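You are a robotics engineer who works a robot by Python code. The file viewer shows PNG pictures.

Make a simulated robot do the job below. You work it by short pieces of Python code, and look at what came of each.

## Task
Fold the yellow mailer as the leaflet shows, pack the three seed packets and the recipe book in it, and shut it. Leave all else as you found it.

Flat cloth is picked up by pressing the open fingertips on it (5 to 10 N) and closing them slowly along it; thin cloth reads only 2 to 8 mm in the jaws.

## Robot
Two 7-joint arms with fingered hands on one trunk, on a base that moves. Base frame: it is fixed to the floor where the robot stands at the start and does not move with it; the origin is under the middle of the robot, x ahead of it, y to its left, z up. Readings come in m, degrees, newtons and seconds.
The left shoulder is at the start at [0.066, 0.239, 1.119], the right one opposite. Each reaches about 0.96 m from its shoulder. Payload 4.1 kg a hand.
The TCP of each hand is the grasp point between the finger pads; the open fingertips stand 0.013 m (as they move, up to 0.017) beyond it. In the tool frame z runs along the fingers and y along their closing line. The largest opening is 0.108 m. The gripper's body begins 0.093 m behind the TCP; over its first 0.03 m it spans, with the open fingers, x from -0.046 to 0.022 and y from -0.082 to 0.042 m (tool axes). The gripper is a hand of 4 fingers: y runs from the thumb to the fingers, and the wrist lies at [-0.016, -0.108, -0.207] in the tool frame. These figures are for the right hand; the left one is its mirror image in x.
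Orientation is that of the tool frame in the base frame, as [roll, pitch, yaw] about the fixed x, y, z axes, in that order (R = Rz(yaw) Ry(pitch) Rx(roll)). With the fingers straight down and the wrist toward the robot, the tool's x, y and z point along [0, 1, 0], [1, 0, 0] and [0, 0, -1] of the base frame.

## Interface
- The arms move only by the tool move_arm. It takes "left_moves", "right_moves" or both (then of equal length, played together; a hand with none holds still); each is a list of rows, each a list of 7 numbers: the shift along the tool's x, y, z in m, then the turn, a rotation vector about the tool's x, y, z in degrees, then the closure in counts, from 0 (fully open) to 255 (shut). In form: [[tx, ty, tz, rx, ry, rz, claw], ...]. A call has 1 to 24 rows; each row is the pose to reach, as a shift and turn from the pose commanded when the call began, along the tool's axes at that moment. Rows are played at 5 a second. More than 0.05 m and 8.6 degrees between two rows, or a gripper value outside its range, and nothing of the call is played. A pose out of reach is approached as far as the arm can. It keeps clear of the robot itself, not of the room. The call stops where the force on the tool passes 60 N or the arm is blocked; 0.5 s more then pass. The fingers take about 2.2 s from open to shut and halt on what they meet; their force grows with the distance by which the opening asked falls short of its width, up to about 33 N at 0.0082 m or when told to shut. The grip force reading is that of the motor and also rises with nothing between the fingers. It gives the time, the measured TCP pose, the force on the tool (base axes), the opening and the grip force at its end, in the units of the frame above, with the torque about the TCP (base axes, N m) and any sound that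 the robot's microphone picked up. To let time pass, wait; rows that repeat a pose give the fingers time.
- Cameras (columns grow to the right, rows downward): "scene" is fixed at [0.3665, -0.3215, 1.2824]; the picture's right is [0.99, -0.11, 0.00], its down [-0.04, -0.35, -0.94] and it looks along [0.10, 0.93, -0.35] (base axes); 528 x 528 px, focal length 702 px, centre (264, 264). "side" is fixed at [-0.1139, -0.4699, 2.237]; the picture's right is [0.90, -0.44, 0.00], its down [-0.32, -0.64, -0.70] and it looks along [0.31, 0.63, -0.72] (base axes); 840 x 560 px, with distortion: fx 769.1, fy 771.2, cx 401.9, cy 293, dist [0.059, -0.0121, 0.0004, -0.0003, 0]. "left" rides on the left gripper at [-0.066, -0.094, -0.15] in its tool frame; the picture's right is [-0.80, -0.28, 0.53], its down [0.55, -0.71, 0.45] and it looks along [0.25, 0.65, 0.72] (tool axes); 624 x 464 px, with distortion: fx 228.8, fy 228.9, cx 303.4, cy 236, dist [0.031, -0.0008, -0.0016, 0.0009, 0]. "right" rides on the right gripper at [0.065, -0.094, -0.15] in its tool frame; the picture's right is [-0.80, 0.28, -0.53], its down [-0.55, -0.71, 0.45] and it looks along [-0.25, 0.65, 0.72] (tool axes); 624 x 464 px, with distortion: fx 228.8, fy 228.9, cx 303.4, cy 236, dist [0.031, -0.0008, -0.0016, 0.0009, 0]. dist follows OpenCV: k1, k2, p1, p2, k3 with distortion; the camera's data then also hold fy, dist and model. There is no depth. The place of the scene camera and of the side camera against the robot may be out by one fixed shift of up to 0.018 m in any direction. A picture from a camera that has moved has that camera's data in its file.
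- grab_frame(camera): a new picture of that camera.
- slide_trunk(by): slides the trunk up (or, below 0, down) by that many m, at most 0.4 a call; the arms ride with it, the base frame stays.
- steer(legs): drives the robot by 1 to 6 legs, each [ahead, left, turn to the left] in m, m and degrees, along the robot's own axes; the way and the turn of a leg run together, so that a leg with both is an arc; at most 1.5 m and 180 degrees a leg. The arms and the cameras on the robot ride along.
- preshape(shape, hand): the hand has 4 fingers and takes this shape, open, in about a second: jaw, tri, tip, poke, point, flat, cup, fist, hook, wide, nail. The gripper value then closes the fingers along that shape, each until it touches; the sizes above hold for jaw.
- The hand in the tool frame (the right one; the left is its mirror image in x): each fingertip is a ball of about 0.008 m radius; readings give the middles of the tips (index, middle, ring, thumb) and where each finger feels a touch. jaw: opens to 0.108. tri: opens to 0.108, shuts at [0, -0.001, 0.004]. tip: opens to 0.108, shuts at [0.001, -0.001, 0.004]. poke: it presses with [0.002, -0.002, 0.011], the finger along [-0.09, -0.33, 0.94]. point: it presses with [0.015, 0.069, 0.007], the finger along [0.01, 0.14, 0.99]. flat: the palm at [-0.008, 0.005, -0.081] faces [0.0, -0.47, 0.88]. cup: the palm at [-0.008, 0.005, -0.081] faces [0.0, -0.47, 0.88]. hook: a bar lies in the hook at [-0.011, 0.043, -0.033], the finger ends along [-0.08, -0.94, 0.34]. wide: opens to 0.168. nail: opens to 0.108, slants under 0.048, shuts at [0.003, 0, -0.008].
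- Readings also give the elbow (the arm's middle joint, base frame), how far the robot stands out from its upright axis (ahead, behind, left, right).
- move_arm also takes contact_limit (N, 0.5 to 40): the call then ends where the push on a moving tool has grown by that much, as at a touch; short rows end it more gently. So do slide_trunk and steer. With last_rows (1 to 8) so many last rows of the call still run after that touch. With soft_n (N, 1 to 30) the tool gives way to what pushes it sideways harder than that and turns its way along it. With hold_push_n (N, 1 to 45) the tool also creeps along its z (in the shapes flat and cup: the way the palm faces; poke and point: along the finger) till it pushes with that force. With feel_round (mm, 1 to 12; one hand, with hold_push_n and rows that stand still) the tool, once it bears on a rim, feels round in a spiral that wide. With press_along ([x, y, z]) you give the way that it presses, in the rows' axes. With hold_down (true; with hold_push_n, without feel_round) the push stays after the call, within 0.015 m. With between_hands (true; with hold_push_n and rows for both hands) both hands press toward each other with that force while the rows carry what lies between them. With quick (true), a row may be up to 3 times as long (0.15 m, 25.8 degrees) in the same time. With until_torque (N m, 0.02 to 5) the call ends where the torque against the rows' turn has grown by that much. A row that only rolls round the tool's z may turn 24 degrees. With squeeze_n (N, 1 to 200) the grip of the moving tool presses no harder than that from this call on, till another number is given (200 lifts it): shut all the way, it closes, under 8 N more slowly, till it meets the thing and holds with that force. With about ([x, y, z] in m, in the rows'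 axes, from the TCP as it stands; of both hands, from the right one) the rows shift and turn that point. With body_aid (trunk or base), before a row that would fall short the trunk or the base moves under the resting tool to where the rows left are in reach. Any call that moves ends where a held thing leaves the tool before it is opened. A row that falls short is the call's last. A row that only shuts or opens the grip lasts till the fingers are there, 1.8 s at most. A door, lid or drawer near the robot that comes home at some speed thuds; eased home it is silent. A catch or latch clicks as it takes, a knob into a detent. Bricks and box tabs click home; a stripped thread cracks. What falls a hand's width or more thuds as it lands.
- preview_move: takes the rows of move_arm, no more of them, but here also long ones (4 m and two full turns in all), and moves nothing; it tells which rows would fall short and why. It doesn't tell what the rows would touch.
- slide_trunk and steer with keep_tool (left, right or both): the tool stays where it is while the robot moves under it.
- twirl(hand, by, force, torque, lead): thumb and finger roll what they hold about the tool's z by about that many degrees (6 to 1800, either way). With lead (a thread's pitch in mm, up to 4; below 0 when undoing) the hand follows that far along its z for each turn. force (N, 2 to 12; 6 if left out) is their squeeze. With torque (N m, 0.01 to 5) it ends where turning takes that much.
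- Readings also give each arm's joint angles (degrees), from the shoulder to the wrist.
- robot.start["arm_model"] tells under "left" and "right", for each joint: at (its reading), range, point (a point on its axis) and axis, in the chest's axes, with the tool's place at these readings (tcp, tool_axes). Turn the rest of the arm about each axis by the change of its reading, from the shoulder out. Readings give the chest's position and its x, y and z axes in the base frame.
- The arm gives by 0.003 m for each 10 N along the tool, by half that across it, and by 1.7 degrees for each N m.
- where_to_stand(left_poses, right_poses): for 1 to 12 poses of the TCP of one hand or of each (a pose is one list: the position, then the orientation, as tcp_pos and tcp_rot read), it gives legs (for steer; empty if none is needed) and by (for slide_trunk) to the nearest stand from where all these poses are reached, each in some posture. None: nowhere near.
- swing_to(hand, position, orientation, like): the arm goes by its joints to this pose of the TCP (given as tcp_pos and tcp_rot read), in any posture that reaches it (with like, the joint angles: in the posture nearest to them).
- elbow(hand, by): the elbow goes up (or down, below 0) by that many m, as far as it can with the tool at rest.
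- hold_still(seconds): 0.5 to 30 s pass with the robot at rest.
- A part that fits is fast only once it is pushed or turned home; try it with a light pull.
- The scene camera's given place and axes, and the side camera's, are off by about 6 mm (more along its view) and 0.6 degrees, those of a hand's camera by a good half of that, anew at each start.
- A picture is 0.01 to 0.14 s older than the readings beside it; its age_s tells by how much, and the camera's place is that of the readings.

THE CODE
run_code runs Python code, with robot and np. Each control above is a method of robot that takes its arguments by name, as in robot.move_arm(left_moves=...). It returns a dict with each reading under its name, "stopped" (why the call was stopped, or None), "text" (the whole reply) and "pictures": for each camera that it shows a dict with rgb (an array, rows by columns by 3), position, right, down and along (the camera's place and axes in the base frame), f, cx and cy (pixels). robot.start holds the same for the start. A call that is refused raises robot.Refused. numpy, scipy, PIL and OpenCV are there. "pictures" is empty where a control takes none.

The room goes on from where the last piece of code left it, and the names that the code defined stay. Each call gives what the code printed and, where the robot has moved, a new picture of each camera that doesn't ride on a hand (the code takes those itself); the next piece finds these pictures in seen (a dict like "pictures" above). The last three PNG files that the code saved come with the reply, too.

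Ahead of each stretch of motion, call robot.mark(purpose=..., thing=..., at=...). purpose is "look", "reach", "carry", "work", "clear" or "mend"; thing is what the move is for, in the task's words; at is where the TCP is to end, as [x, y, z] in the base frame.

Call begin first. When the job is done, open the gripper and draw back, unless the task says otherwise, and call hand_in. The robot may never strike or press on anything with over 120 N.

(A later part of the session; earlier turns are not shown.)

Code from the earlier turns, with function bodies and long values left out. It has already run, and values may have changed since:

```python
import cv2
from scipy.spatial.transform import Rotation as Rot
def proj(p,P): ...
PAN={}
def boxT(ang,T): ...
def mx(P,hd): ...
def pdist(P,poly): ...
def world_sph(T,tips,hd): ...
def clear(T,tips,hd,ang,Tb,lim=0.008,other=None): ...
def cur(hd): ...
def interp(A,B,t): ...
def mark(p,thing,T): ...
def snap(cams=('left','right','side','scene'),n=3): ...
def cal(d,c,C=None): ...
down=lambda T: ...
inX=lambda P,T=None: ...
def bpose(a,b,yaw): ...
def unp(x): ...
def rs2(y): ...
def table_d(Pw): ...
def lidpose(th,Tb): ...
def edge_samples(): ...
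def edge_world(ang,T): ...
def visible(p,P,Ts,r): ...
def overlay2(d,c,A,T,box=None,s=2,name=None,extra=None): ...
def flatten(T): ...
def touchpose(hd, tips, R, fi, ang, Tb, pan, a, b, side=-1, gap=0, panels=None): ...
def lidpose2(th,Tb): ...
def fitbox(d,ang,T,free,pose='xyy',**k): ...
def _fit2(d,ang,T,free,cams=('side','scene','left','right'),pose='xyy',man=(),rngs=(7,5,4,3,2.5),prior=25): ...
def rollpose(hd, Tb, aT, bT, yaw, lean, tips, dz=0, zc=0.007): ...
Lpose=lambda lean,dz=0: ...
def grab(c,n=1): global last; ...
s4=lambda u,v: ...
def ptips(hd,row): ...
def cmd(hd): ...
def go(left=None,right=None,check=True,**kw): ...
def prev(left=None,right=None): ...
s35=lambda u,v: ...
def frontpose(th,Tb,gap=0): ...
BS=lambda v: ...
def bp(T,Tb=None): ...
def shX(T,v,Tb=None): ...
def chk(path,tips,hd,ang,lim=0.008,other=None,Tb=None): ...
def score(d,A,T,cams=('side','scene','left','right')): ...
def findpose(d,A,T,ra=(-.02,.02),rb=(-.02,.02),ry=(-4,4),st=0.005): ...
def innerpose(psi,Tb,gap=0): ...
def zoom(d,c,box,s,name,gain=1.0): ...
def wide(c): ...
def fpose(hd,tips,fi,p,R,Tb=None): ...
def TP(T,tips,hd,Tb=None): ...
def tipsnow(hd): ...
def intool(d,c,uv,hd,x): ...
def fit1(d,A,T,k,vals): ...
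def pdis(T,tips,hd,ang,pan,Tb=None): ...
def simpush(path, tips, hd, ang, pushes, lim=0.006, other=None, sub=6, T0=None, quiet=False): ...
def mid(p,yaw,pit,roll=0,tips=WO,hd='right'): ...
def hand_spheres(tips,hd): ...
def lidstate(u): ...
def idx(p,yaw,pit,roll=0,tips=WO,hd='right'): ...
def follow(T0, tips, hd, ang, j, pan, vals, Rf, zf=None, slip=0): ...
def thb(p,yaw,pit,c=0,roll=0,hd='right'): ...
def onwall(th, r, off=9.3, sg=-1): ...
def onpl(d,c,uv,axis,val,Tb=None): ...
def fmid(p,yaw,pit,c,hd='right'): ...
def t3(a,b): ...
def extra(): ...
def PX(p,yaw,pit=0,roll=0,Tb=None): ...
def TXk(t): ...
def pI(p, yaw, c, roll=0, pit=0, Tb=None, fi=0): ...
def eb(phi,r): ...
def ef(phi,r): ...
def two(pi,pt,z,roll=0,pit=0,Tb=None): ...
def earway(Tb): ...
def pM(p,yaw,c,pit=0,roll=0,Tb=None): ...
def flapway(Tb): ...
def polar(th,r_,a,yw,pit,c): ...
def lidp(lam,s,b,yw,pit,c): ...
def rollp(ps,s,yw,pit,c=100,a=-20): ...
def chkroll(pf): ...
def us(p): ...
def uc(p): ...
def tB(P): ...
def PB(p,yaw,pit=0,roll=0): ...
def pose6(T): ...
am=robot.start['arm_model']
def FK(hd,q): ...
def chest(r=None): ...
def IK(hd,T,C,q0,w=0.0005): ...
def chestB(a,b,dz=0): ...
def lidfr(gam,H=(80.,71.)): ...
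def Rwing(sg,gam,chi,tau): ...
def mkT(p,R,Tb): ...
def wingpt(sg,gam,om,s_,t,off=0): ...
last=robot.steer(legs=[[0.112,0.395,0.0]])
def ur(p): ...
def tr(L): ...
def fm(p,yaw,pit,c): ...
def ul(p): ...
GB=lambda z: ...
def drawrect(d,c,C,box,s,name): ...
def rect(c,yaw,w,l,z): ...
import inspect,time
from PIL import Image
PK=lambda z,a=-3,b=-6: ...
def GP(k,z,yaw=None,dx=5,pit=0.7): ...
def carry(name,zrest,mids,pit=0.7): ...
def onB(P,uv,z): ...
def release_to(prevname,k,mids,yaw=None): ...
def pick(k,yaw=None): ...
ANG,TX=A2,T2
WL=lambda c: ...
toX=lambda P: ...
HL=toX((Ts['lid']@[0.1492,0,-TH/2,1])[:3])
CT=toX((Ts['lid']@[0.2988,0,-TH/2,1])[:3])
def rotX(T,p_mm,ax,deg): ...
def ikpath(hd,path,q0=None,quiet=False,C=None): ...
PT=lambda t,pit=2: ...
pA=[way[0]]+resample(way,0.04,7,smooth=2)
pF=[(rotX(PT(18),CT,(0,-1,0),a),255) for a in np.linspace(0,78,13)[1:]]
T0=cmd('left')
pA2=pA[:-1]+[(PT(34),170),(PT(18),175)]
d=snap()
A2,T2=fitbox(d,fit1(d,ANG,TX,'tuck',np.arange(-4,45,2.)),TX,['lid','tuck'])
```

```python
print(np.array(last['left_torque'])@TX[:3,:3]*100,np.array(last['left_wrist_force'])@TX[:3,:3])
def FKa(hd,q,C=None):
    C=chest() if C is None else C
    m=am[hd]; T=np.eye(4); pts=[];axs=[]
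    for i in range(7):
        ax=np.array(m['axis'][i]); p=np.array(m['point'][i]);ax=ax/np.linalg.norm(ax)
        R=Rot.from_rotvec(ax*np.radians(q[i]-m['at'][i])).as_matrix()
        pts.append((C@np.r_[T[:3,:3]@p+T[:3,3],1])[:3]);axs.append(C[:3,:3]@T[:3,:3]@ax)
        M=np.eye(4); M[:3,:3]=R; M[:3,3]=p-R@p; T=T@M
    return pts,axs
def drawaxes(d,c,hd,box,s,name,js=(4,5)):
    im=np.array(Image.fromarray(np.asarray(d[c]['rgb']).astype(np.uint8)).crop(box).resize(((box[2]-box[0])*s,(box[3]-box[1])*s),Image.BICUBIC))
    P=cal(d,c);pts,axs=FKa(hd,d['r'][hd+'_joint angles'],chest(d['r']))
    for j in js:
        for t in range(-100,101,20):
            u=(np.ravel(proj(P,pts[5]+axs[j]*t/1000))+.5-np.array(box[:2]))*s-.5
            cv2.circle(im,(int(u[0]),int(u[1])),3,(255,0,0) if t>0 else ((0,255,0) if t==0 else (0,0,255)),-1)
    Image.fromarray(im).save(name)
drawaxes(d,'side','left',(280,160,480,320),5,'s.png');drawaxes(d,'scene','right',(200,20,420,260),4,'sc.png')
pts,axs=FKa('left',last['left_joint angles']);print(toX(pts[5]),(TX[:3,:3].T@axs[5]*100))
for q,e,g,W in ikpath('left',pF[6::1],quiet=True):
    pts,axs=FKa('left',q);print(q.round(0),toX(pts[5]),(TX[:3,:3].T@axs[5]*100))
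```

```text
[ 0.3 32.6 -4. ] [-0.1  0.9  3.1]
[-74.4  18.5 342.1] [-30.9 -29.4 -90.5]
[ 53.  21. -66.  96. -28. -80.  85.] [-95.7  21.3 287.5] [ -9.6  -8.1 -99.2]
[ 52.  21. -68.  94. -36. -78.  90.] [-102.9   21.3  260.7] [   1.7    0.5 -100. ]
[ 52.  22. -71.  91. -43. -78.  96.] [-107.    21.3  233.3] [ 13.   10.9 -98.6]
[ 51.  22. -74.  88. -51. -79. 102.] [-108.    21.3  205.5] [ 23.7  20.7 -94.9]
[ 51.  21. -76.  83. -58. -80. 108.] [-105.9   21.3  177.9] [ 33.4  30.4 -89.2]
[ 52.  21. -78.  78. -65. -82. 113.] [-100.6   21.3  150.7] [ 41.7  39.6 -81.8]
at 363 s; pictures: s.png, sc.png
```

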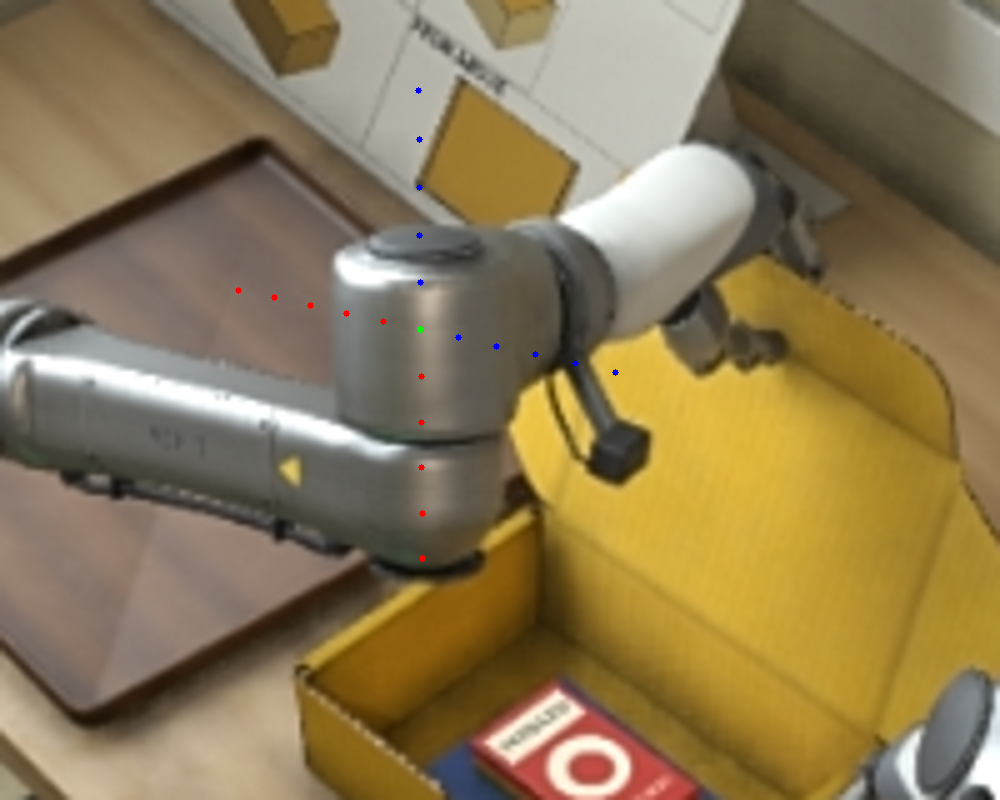

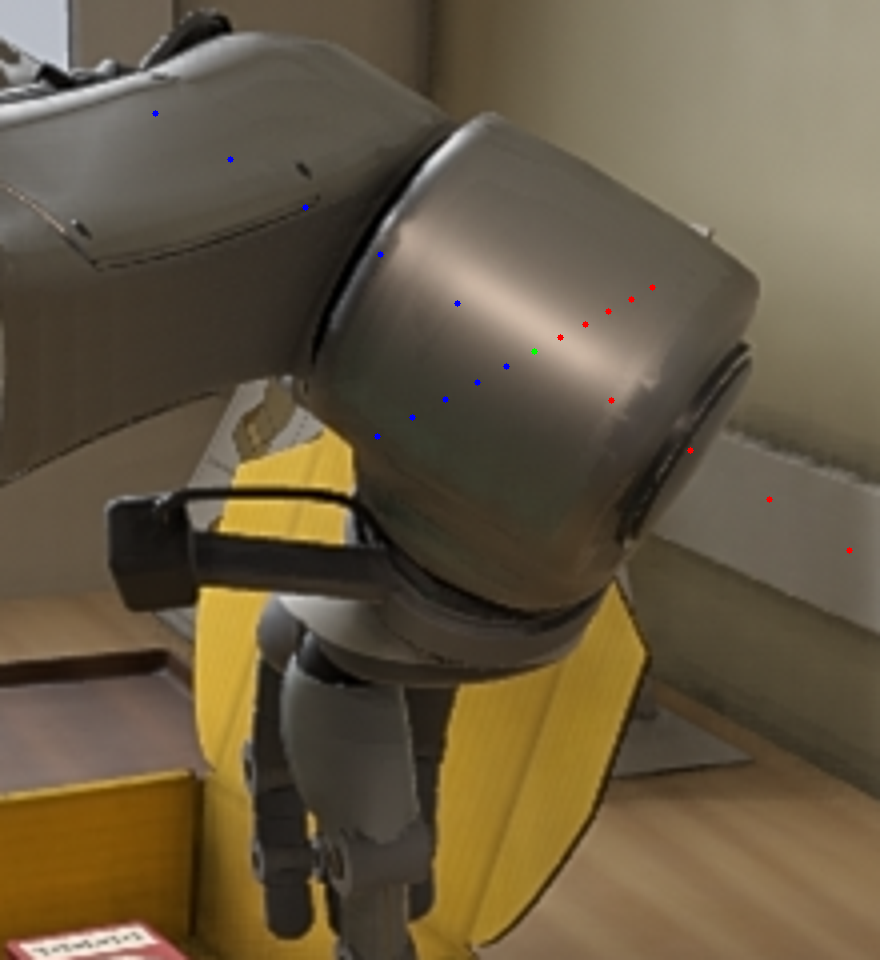

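```python
def arm_sph(hd,q,C=None):
    pts,axs=FKa(hd,q,C);w=pts[5];e=pts[3];ax=axs[5]*(1 if hd=='left' else -1);S=[]
    u=np.cross(ax,[0.3,0.5,0.8]);u/=np.linalg.norm(u);v=np.cross(ax,u)
    for t,R in((-0.033,0.031),(0,0.031),(0.035,0.031),(0.065,0.028),(0.092,0.022)):
        for k in range(10): S.append(np.r_[w+ax*t+R*(u*np.cos(k*.628)+v*np.sin(k*.628)),0.013])
    for f in np.linspace(0,1,16): S.append(np.r_[w+(e-w)*f+ax*0.066*np.clip((0.68-f)/0.5,0,1),0.038+0.014*f])
    return np.array(S)
def armclear(hd,q,ang,lim=0.04,Tb=None):
    S=arm_sph(hd,q);Ts=boxT(ang,TX if Tb is None else Tb);o={}
    for n in PAN:
        Ti=np.linalg.inv(Ts[n]);dd=pdist(S[:,:3]@Ti[:3,:3].T+Ti[:3,3],PAN[n][1])-S[:,3]
        if dd.min()<lim:o[n]=round(dd.min()*1000)
    dd=table_d(S[:,:3])-S[:,3]
    if dd.min()<lim+0.02:o['table']=round(dd.min()*1000)
    return o
aa=[39,45.5,52,58,63,66,70]
pF2=[(rotX(PT(18),CT,(0,-1,0),a),255) for a in aa]
for a,(q,e,g,W) in zip(aa,ikpath('left',pF2,quiet=True)): print(a,armclear('left',q,A2))
r=go(left=pF2[:-1])
print(np.array(last['left_torque'])@TX[:3,:3]*100,np.array(last['left_wrist_force'])@TX[:3,:3],armclear('left',last['left_joint angles'],A2))
extra();time.sleep(0.6);d=snap()
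A2,T2=fitbox(d,fit1(d,A2,TX,'tuck',np.arange(40,80,2.)),TX,['lid','tuck'])
overlay2(d,'left',A2,T2,None,2,'left.png');overlay2(d,'right',A2,T2,None,2,'right.png')
```

```text
39 {}
45.5 {}
52 {}
58 {}
63 {'front': 37}
66 {'front': 24, 'eFL': 37, 'outL': 37, 'spL': 38, 'inL': 38}
70 {'front': 7, 'eFL': 24, 'outL': 24, 'spL': 25, 'inL': 25}
t 364.2 stopped: None {"left joints allow a turn about the tool's z of": [160.0, -90.0], 'stops so far': '1, the hardest at 62 N'}
  left B [164.3 261.5 226.4] F [-0.4 -0.1  3.6] M [ 0.1  0.2 -0. ] w 0.0012 g 15.9 q [ 48  20 -69  87 -56 -75  99] elb [-0.2  0.6  0.2] {'left_touch': [[-0.0078, -0.0025, 0.0021], [0.0104, -0.0018, 0.0017], [0.0266, -0.0023, -0.0009], [0.0002, -0.0069, 0.0043]]}
  right B [ 14.4  19.8 133.8] F [ 0.7 -0.1 -0.3] M [-0. -0.  0.] w 0.0456 g 0.1 q [ 41  72 -44 112 107 -53 -41] elb [-0.3 -0.3  0.4] {}
[ 6.9 20.9 -2. ] [-0.4 -0.1  3.6] {'front': 29}
['t: 364.2', 'stops so far: 1, the hardest at 62 N']
box [ 42.2 251.    0. ] rpy [0.  0.  1.5] {'lid': (-15.4, 0), 'tuck': (69.0, 72)} res 0.54
at 364 s; pictures: scene, side, left.png, right.png
```

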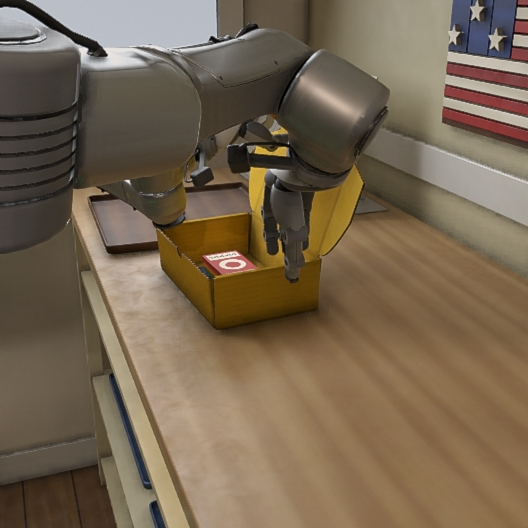

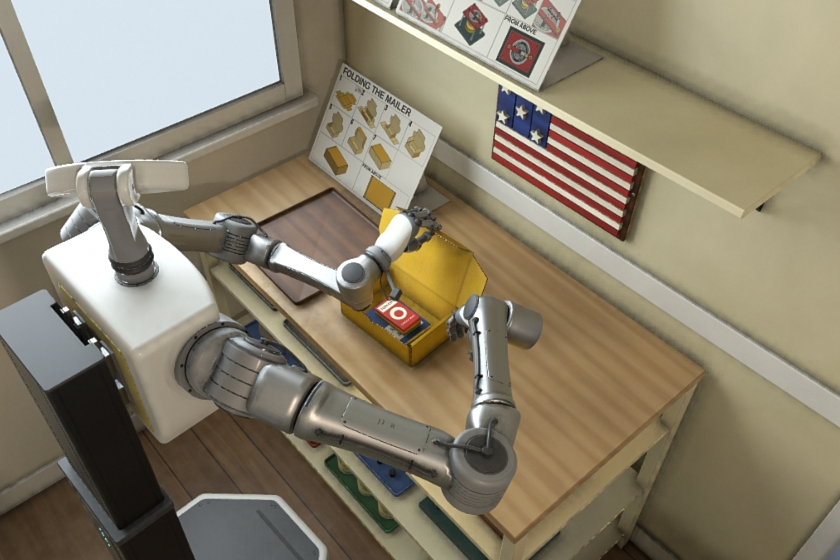

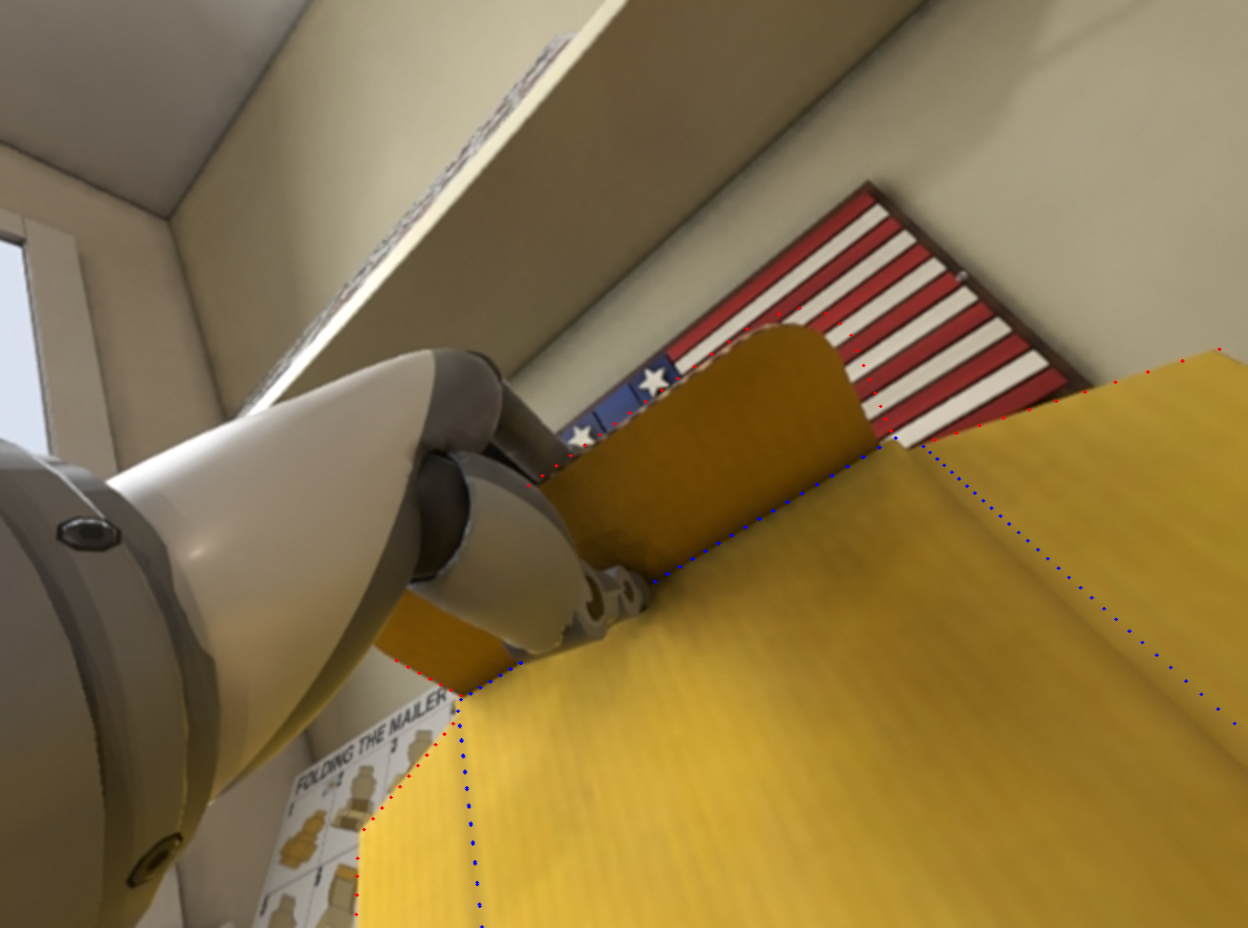

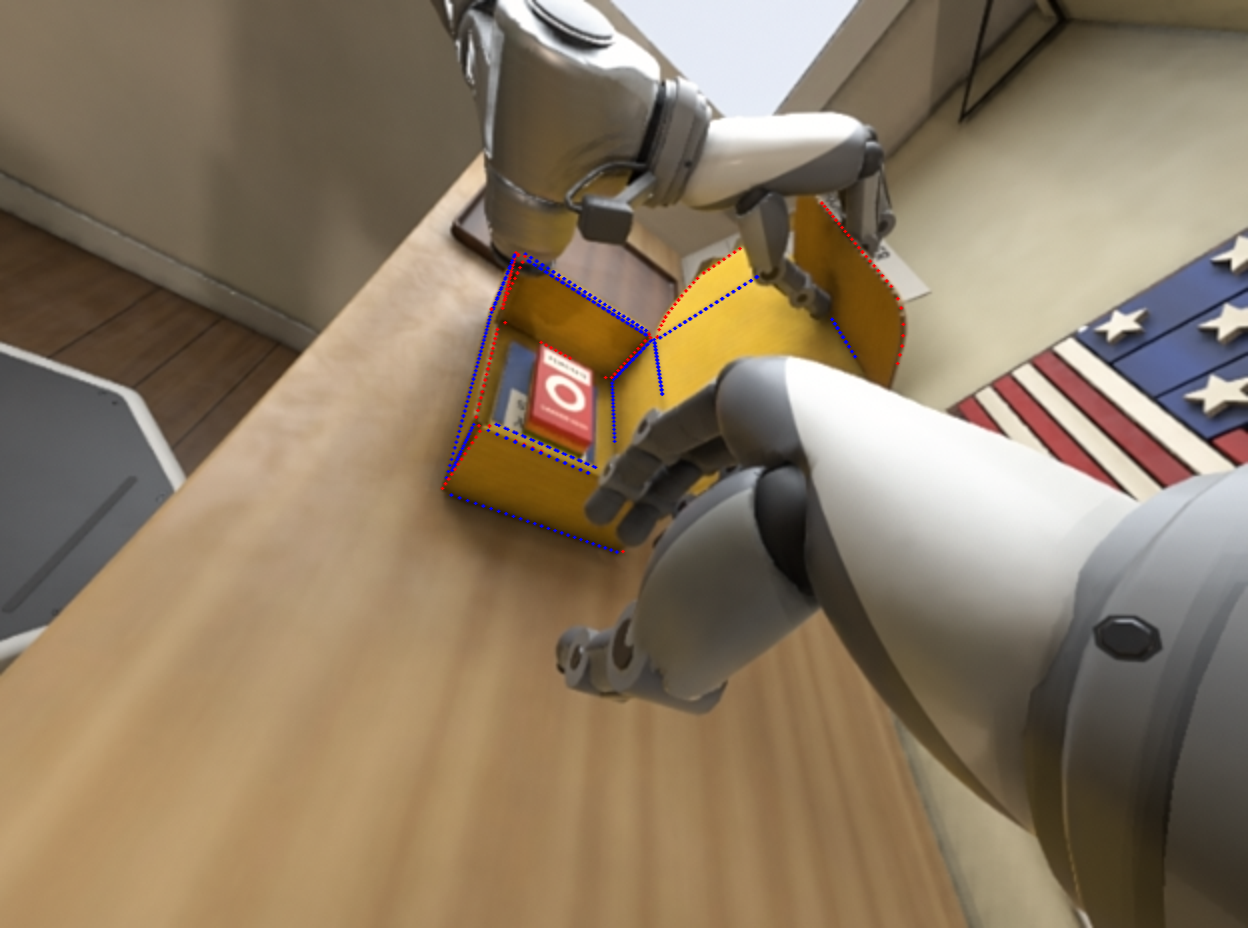

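```python
def drawarm(d,c,hd,box,s,name,A,T):
    im=overlay2(d,c,A,T,box,s,None);P=cal(d,c)
    for x in arm_sph(hd,d['r'][hd+'_joint angles'],chest(d['r'])):
        u=(np.ravel(proj(P,x[:3]))+.5-np.array(box[:2]))*s-.5;rr=x[3]/np.linalg.norm(x[:3]-P['position'])*P['f']*s
        cv2.circle(im,(int(u[0]),int(u[1])),int(rr),(0,255,0),1)
    Image.fromarray(im).save(name)
drawarm(d,'scene','left',(90,120,290,300),5,'sc.png',A2,T2)
drawarm(d,'right','left',(200,0,360,200),5,'r.png',A2,T2)
zoom(d,'scene',(110,160,250,280),7,'z.png')
```

```text
at 364 s; pictures: sc.png, r.png, z.png
```

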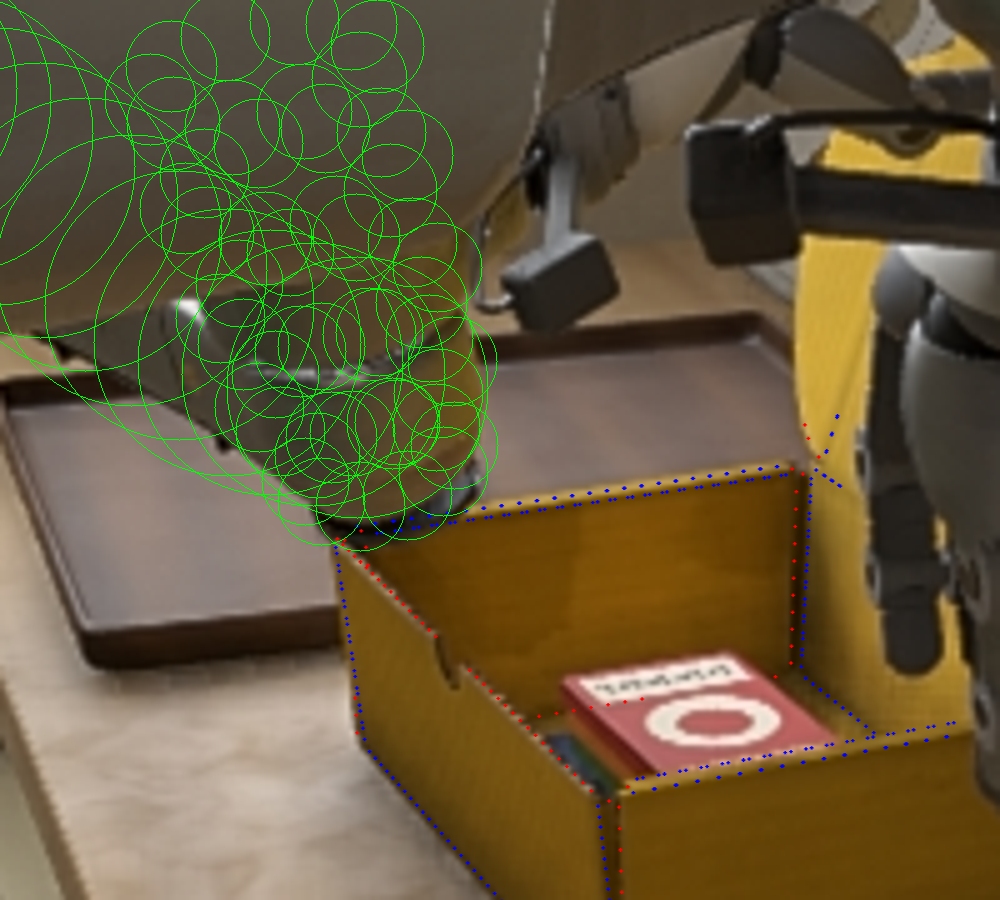

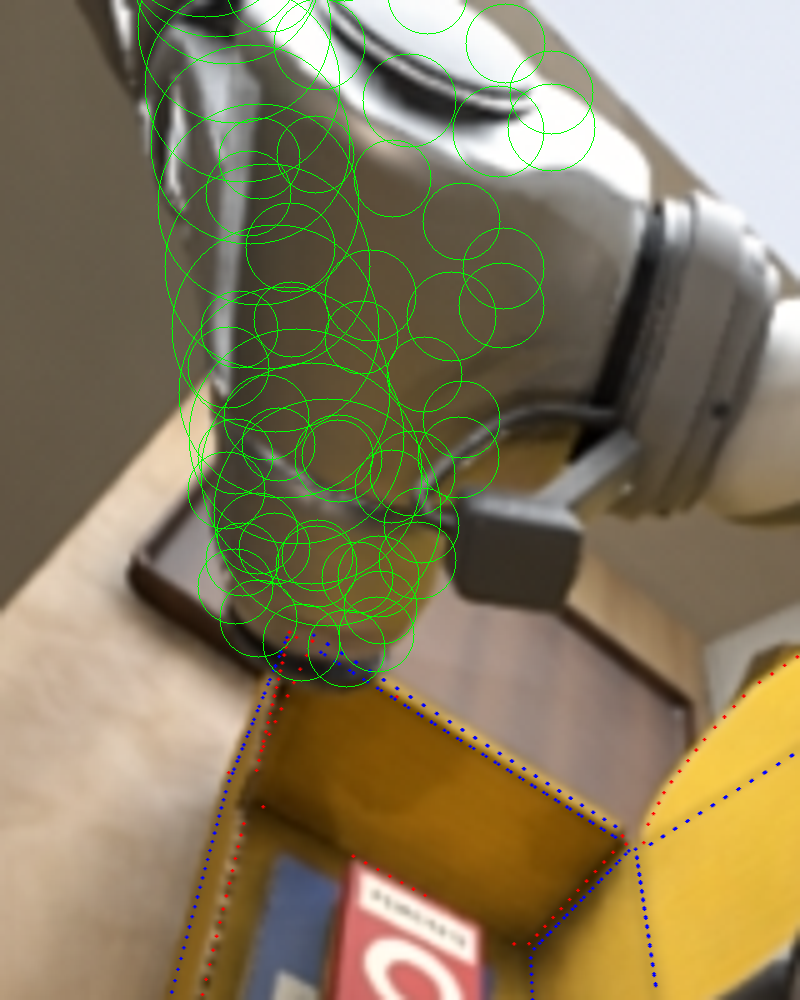

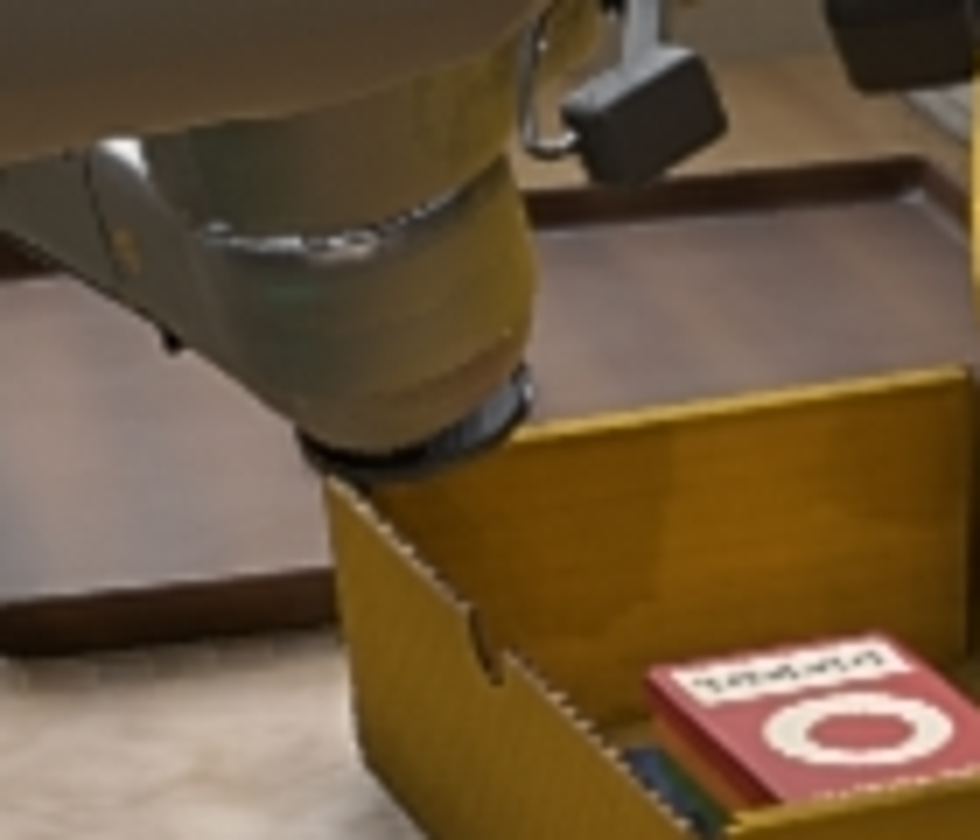

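```python
TXo=TX;TX=T2;ANG=A2
def CP(gam): return HL+149.6*np.array([-np.cos(np.radians(gam)),0,np.sin(np.radians(gam))])
def tuckp(gam,tau,t,off=0,b=0):
    e=np.radians(gam-tau);return CP(gam)+t*np.array([-np.cos(e),0,np.sin(e)])+off*np.array([np.sin(e),0,np.cos(e)])+np.array([0,b,0])
def lidA(gam,**k): return {**ANG,'lid':180-ANG['back']-gam,**k}
T0=cmd('left');print(toX(T0[:3,3]),toX(cur('left')[:3,3]))
b0=toX(T0[:3,3])[1]
G=110
P1=PX(tuckp(G,53,51,0,b0),0,55)
pS=[(T0,215),(interp(T0,P1,.3),205),(interp(T0,P1,.65),205),(P1,205)]
def settle(T,c,hd='left',rest=36):
    for tau in np.arange(rest,120,1.):
        N,P,r=world_sph(T,wide(c),hd);Ti=np.linalg.inv(boxT(lidA(G,tuck=tau),TX)['tuck']);Q=P@Ti[:3,:3].T+Ti[:3,3];dd=pdist(Q,PAN['tuck'][1])-r
        f=np.array([n[:3] in('idx','mid','rng') for n in N])
        # fingers must be on the outer side
        near=f&(Q[:,0]<0.3671)&(Q[:,0]>0.2988)
        if dd[f].min()>=0 and (Q[near,2]<0).all(): return tau,N[f][dd[f].argmin()],round(dd[f].min()*1000),'thumb',round(dd[~f].min()*1000)
for T,c in pS+[(P1,235),(P1,250)]: print(c,settle(T,c))
pG=[(PX(tuckp(G-2*u,53+60*u,51,0,b0),0,55+7*u),255) for u in np.linspace(0,1,7)[1:]]
for u,(T,c),(q,e,g,W) in zip(np.linspace(0,1,7)[1:],pG,ikpath('left',pG,quiet=True)):
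    A=lidA(G-2*u,tuck=53+60*u);N,P,r=world_sph(T,wide(250),'left');Ti=np.linalg.inv(boxT(A,TX)['tuck']);dd=pdist(P@Ti[:3,:3].T+Ti[:3,3],PAN['tuck'][1])-r
    print(toX(T[:3,3]),{n:round(dd[N==n].min()*1000) for n in('idx2','idxT','midT','rngT','th3','th2')},armclear('left',q,A,0.06),q.round(0))
prev(left=pS+pG)
```

```text
[122.3   7.1 223.9] [122.3   7.3 226.4]
215 (np.float64(58.0), np.str_('idx1'), 1, 'thumb', 9)
205 (np.float64(47.0), np.str_('idx2'), 1, 'thumb', 13)
205 (np.float64(41.0), np.str_('idx2'), 0, 'thumb', 17)
205 (np.float64(41.0), np.str_('rngT'), 1, 'thumb', 21)
235 (np.float64(49.0), np.str_('rngT'), 1, 'thumb', 7)
250 (np.float64(54.0), np.str_('rngT'), 1, 'thumb', -1)
[ 96.3   7.1 249.7] {'idx2': 9, 'idxT': 1, 'midT': 1, 'rngT': 0, 'th3': 1, 'th2': 16} {} [ 48.  20. -65.  99. -40. -81.  84.]
[ 89.4   7.1 243.1] {'idx2': 11, 'idxT': 1, 'midT': 1, 'rngT': 1, 'th3': 1, 'th2': 14} {} [ 48.  20. -66.  99. -42. -81.  86.]
[ 83.9   7.1 235.5] {'idx2': 12, 'idxT': 0, 'midT': 0, 'rngT': 1, 'th3': 2, 'th2': 11} {} [ 47.  20. -67.  99. -45. -81.  87.]
[ 79.8   7.1 227.2] {'idx2': 13, 'idxT': -1, 'midT': -1, 'rngT': 0, 'th3': 2, 'th2': 8} {} [ 46.  20. -68.  98. -47. -81.  89.]
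[ 77.3   7.1 218.4] {'idx2': 13, 'idxT': -2, 'midT': -2, 'rngT': 0, 'th3': 2, 'th2': 6} {} [ 45.  20. -69.  97. -49. -81.  91.]
[ 76.4   7.1 209.5] {'idx2': 13, 'idxT': -3, 'midT': -3, 'rngT': -1, 'th3': 1, 'th2': 3} {'front': 51} [ 45.  20. -70.  96. -51. -81.  93.]
every row is in reach
at 364 s; pictures: scene, side
```

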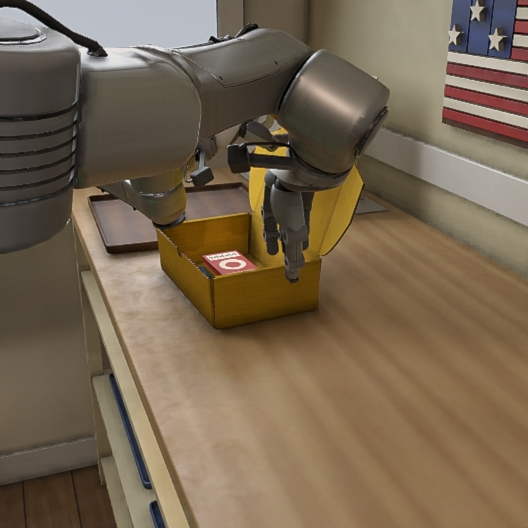

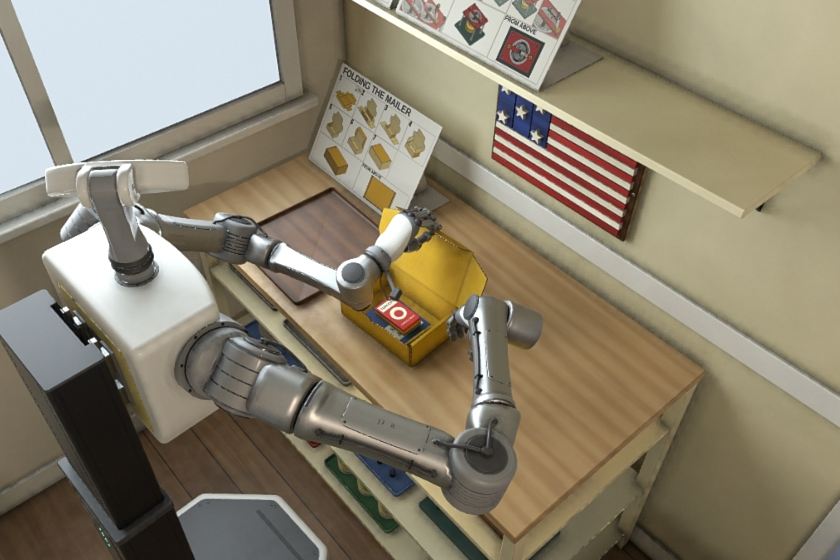

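```python
P1=PX(tuckp(G,52,49,0,b0),0,55)
mark('work','tuck flap of the mailer lid',pG[-1][0])
r=go(left=[(T0,200)])
r=go(left=[(interp(T0,P1,.35),195),(interp(T0,P1,.7),195),(P1,200),(P1,255)],squeeze_n=12)
extra();time.sleep(1.0);d=snap()
A2,T2=fitbox(d,fit1(d,ANG,TX,'tuck',np.arange(30,70,2.)),TX,['lid','tuck'])
overlay2(d,'left',A2,T2,None,2,'left.png');overlay2(d,'right',A2,T2,None,2,'right.png')
```

```text
t 366.1 stopped: None {'left_mean force': [-0.03, 0.22, 2.67], 'right_mean force': [-0.01, 0.05, -0.05], "left joints allow a turn about the tool's z of": [160.0, -90.0], 'stops so far': '1, the hardest at 62 N'}
  left B [163.7 261.1 225.7] F [-0.3  0.2  2.6] M [-0.1  0.1  0. ] w 0.0409 g 16.2 q [ 48  20 -69  87 -56 -75  99] elb [-0.2  0.6  0.2] {'left_touch': [[-0.0107, 0.0385, -0.0347], None, None, None]}
  right B [ 14.5  19.6 133.7] F [-0.3 -0.2  0.4] M [-0.1 -0.   0. ] w 0.0456 g 0.1 q [ 41  72 -44 112 107 -53 -41] elb [-0.3 -0.3  0.4] {}
t 369.3 stopped: None {"left joints allow a turn about the tool's z of": [140.0, -80.0], 'stops so far': '1, the hardest at 62 N'}
  left B [147.7 260.5 253.2] F [-0.4  0.2 -0.3] M [ 0.1  0.1 -0.1] w 0.0071 g 11.9 q [ 48  19 -63  99 -39 -80  82] elb [-0.2  0.6  0.2] {'left_touch': [[-0.0084, 0.007, -0.0026], [0.0088, 0.0052, 0.0013], [0.0277, 0.0072, -0.0015], [-0.0012, -0.0016, 0.0062]]}
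  right B [ 14.6  19.8 133.7] F [-0.1  0.  -0.5] M [0. 0. 0.] w 0.0456 g 0.0 q [ 41  72 -44 112 107 -53 -41] elb [-0.3 -0.3  0.4] {}
['t: 369.3', 'stops so far: 1, the hardest at 62 N']
box [ 42.9 251.8   0. ] rpy [0.  0.  1.6] {'lid': (-12.4, 0), 'tuck': (36.6, 91)} res 0.52
at 369 s; pictures: scene, side, left.png, right.png
```

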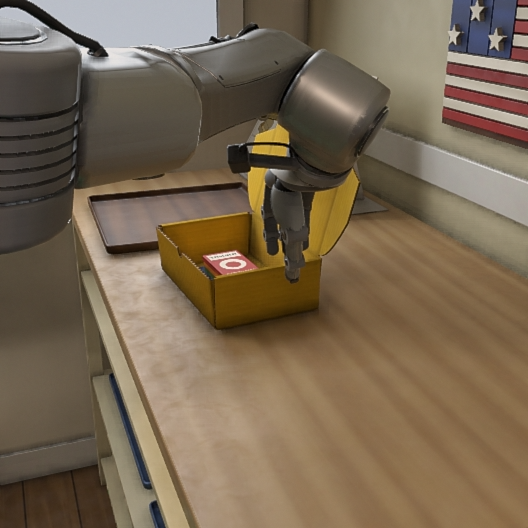

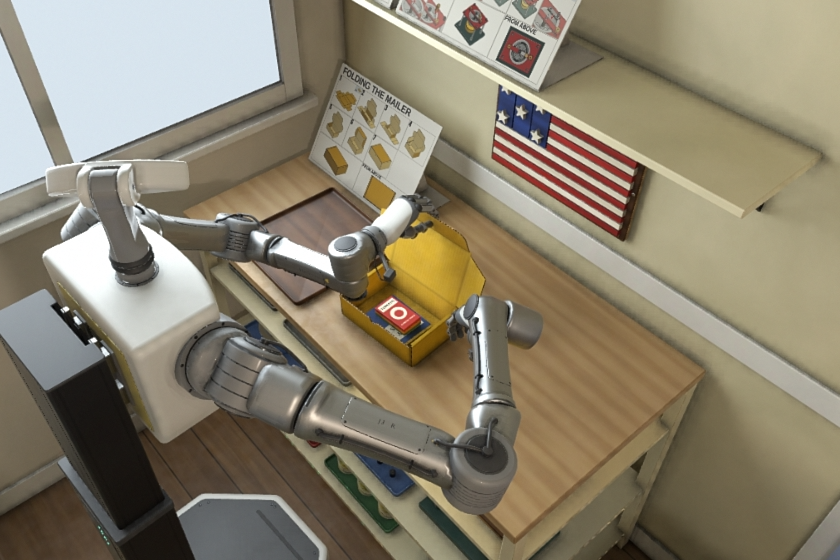

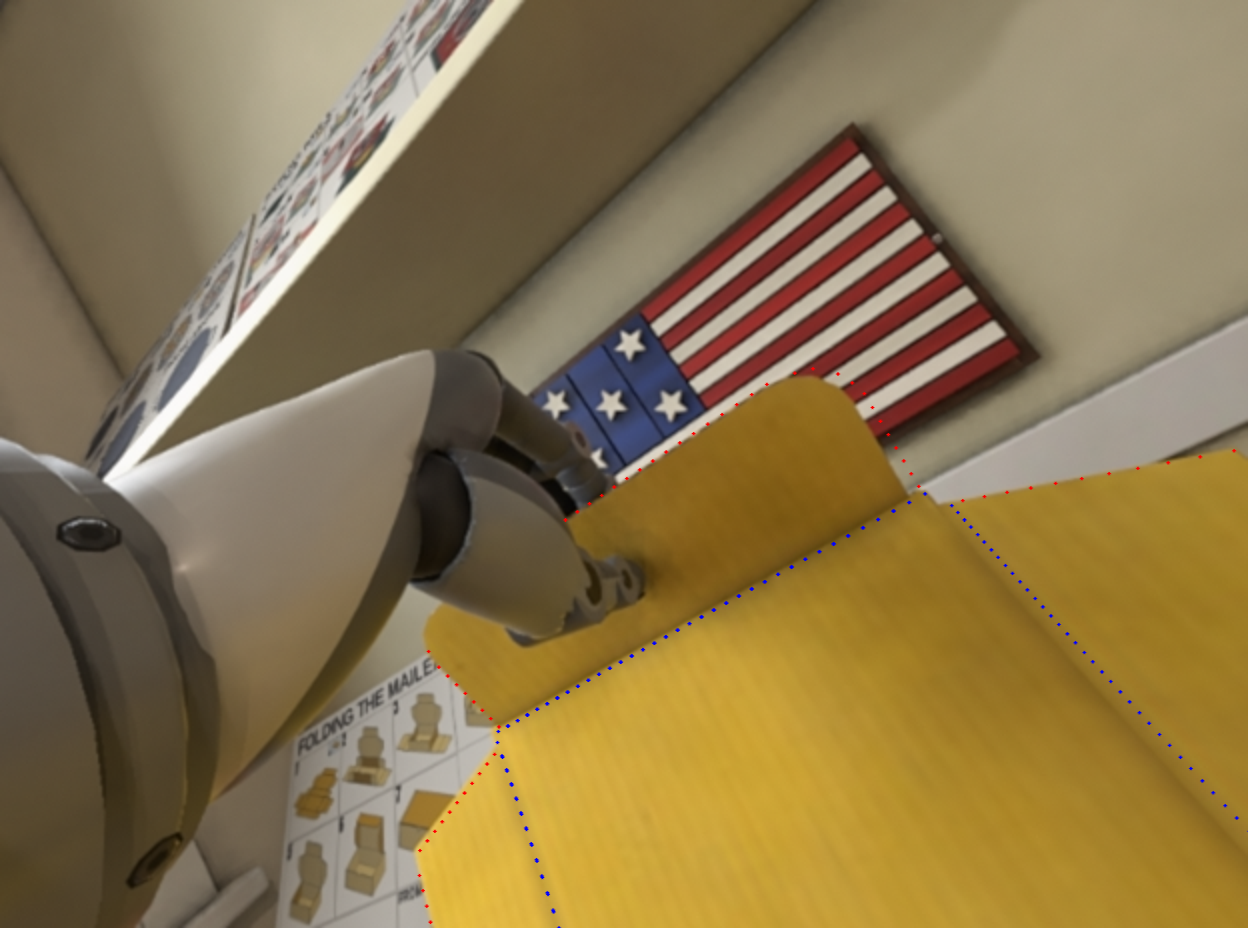

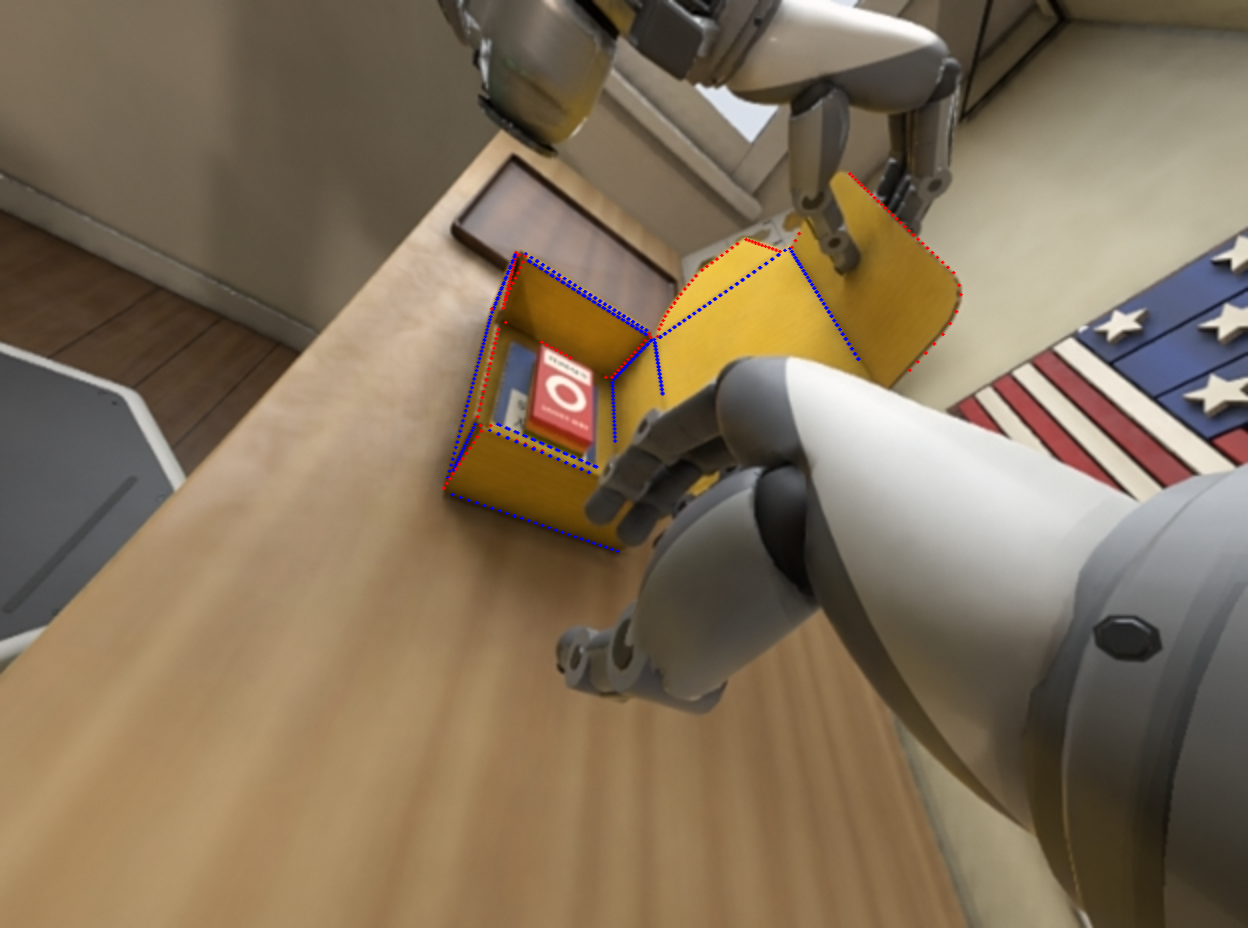

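```python
TX=T2;ANG=A2
G=180-ANG['back']-ANG['lid']
tp=np.array(last['left_fingertips']);mid=(tp[:2].mean(0)+tp[3])/2;mid[0]=0;print(tp*1000,mid*1000)
Tc=cur('left');m=toX((Tc@np.r_[mid,1])[:3]);v=m-CP(G);t0=np.hypot(v[0],v[2]);tau0=G-np.degrees(np.arctan2(v[2],-v[0]));print(m,t0,tau0,G,toX(cmd('left')[:3,3]),toX(Tc[:3,3]))
def at_mid(p,yaw,pit,mid):
    T=PX(p,yaw,pit);T=T.copy();T[:3,3]-=T[:3,:3]@mid;return T
b0=toX(cmd('left')[:3,3])[1]
us=np.linspace(0,1,10)[1:]
pG=[(at_mid(tuckp(G,tau0+(112-tau0)*u,t0,0,b0),-0.5*(1-u),55+9*u,mid),255) for u in us]
for u,(T,c),(q,e,g,W) in zip(us,pG,ikpath('left',pG,quiet=True)):
    A=lidA(G,tuck=tau0+(112-tau0)*u);N,P,r=world_sph(T,mx(tp,'left'),'left');Ti=np.linalg.inv(boxT(A,TX)['tuck']);dd=pdist(P@Ti[:3,:3].T+Ti[:3,3],PAN['tuck'][1])-r
    print(toX(T[:3,3]),{n:round(dd[N==n].min()*1000) for n in('idx2','idxT','midT','rngT','th3','th2')},armclear('left',q,A,0.06))
```

```text
[[-8.3 12.   1.9]
 [ 7.9  9.5  3.7]
 [27.6 11.7  0.6]
 [-1.  -8.2  3. ]] [0.  1.3 2.9]
[108.1   5.8 252.6] 39.80966013148225 37.118362995806635 106.08146987185398 [105.2   6.3 253.8] [105.    5.8 253.2]
[ 99.8   6.3 250.7] {'idx2': 4, 'idxT': 0, 'midT': -1, 'rngT': -1, 'th3': -1, 'th2': 19} {}
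[ 95.    6.3 247.5] {'idx2': 7, 'idxT': 1, 'midT': -1, 'rngT': 0, 'th3': 0, 'th2': 18} {}
[ 90.7   6.3 243.6] {'idx2': 10, 'idxT': 1, 'midT': -1, 'rngT': 1, 'th3': 0, 'th2': 16} {}
[ 87.    6.3 239.1] {'idx2': 12, 'idxT': 2, 'midT': -1, 'rngT': 1, 'th3': 0, 'th2': 14} {}
[ 83.9   6.3 234.1] {'idx2': 14, 'idxT': 2, 'midT': -1, 'rngT': 2, 'th3': 0, 'th2': 12} {}
[ 81.6   6.3 228.7] {'idx2': 16, 'idxT': 2, 'midT': -1, 'rngT': 2, 'th3': 0, 'th2': 9} {}
[ 80.2   6.3 223.1] {'idx2': 17, 'idxT': 2, 'midT': -1, 'rngT': 2, 'th3': 0, 'th2': 5} {}
[ 79.5   6.3 217.3] {'idx2': 17, 'idxT': 1, 'midT': -2, 'rngT': 1, 'th3': 0, 'th2': 2} {'front': 52}
[ 79.7   6.3 211.5] {'idx2': 18, 'idxT': 1, 'midT': -2, 'rngT': 1, 'th3': -1, 'th2': -1} {'front': 43}
at 369 s; pictures: scene, side
```

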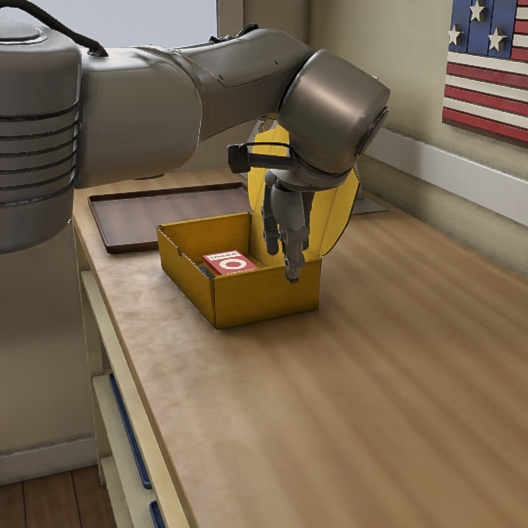

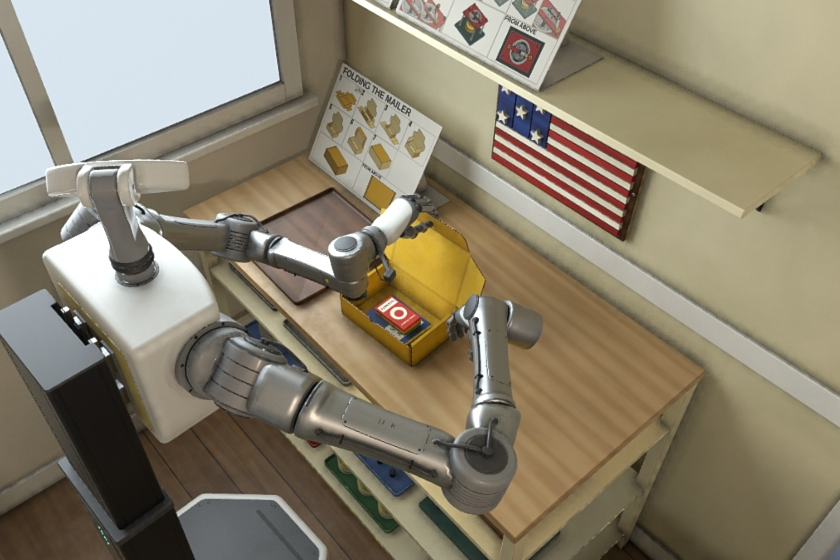

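```python
pG=[(at_mid(tuckp(G,tau0+(113-tau0)*u,t0,0,b0),-0.5*(1-u),55+11*u,mid),255) for u in us]
r=go(left=pG)
print(np.array(last['left_torque'])@TX[:3,:3]*100,np.array(last['left_wrist_force'])@TX[:3,:3],armclear('left',last['left_joint angles'],A2,0.06))
extra();time.sleep(0.6);d=snap()
A2,T2=fitbox(d,fit1(d,ANG,TX,'tuck',np.arange(70,125,2.)),TX,['lid','tuck'])
overlay2(d,'left',A2,T2,None,2,'left.png');overlay2(d,'right',A2,T2,None,2,'right.png')
```

```text
t 371.6 stopped: None {"left joints allow a turn about the tool's z of": [170.0, -80.0], 'stops so far': '1, the hardest at 62 N'}
  left B [121.7 259.  214.9] F [ 1.4  0.4 10.4] M [ 0.1 -0.3  0.1] w 0.0051 g 11.8 q [ 44  20 -70  93 -57 -79  95] elb [-0.2  0.6  0.2] {'left_touch': [[-0.0078, 0.007, 0.005], [0.0084, 0.0077, 0.0093], [0.0272, 0.0059, 0.0028], [-0.0019, 0.002, -0.0002]]}
  right B [ 14.1  19.8 133.9] F [0.4 0.2 0.3] M [-0.  0.  0.] w 0.0456 g 0.0 q [ 41  72 -44 112 107 -53 -41] elb [-0.3 -0.3  0.4] {}
[ 14.3 -26.    7. ] [ 1.4  0.4 10.4] {'front': 40, 'eFL': 59}
['t: 371.6', 'stops so far: 1, the hardest at 62 N']
box [ 44.3 251.6   0. ] rpy [0.  0.  1.6] {'lid': (-11.6, 0), 'tuck': (101.2, 98)} res 0.61
at 372 s; pictures: scene, side, left.png, right.png
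```

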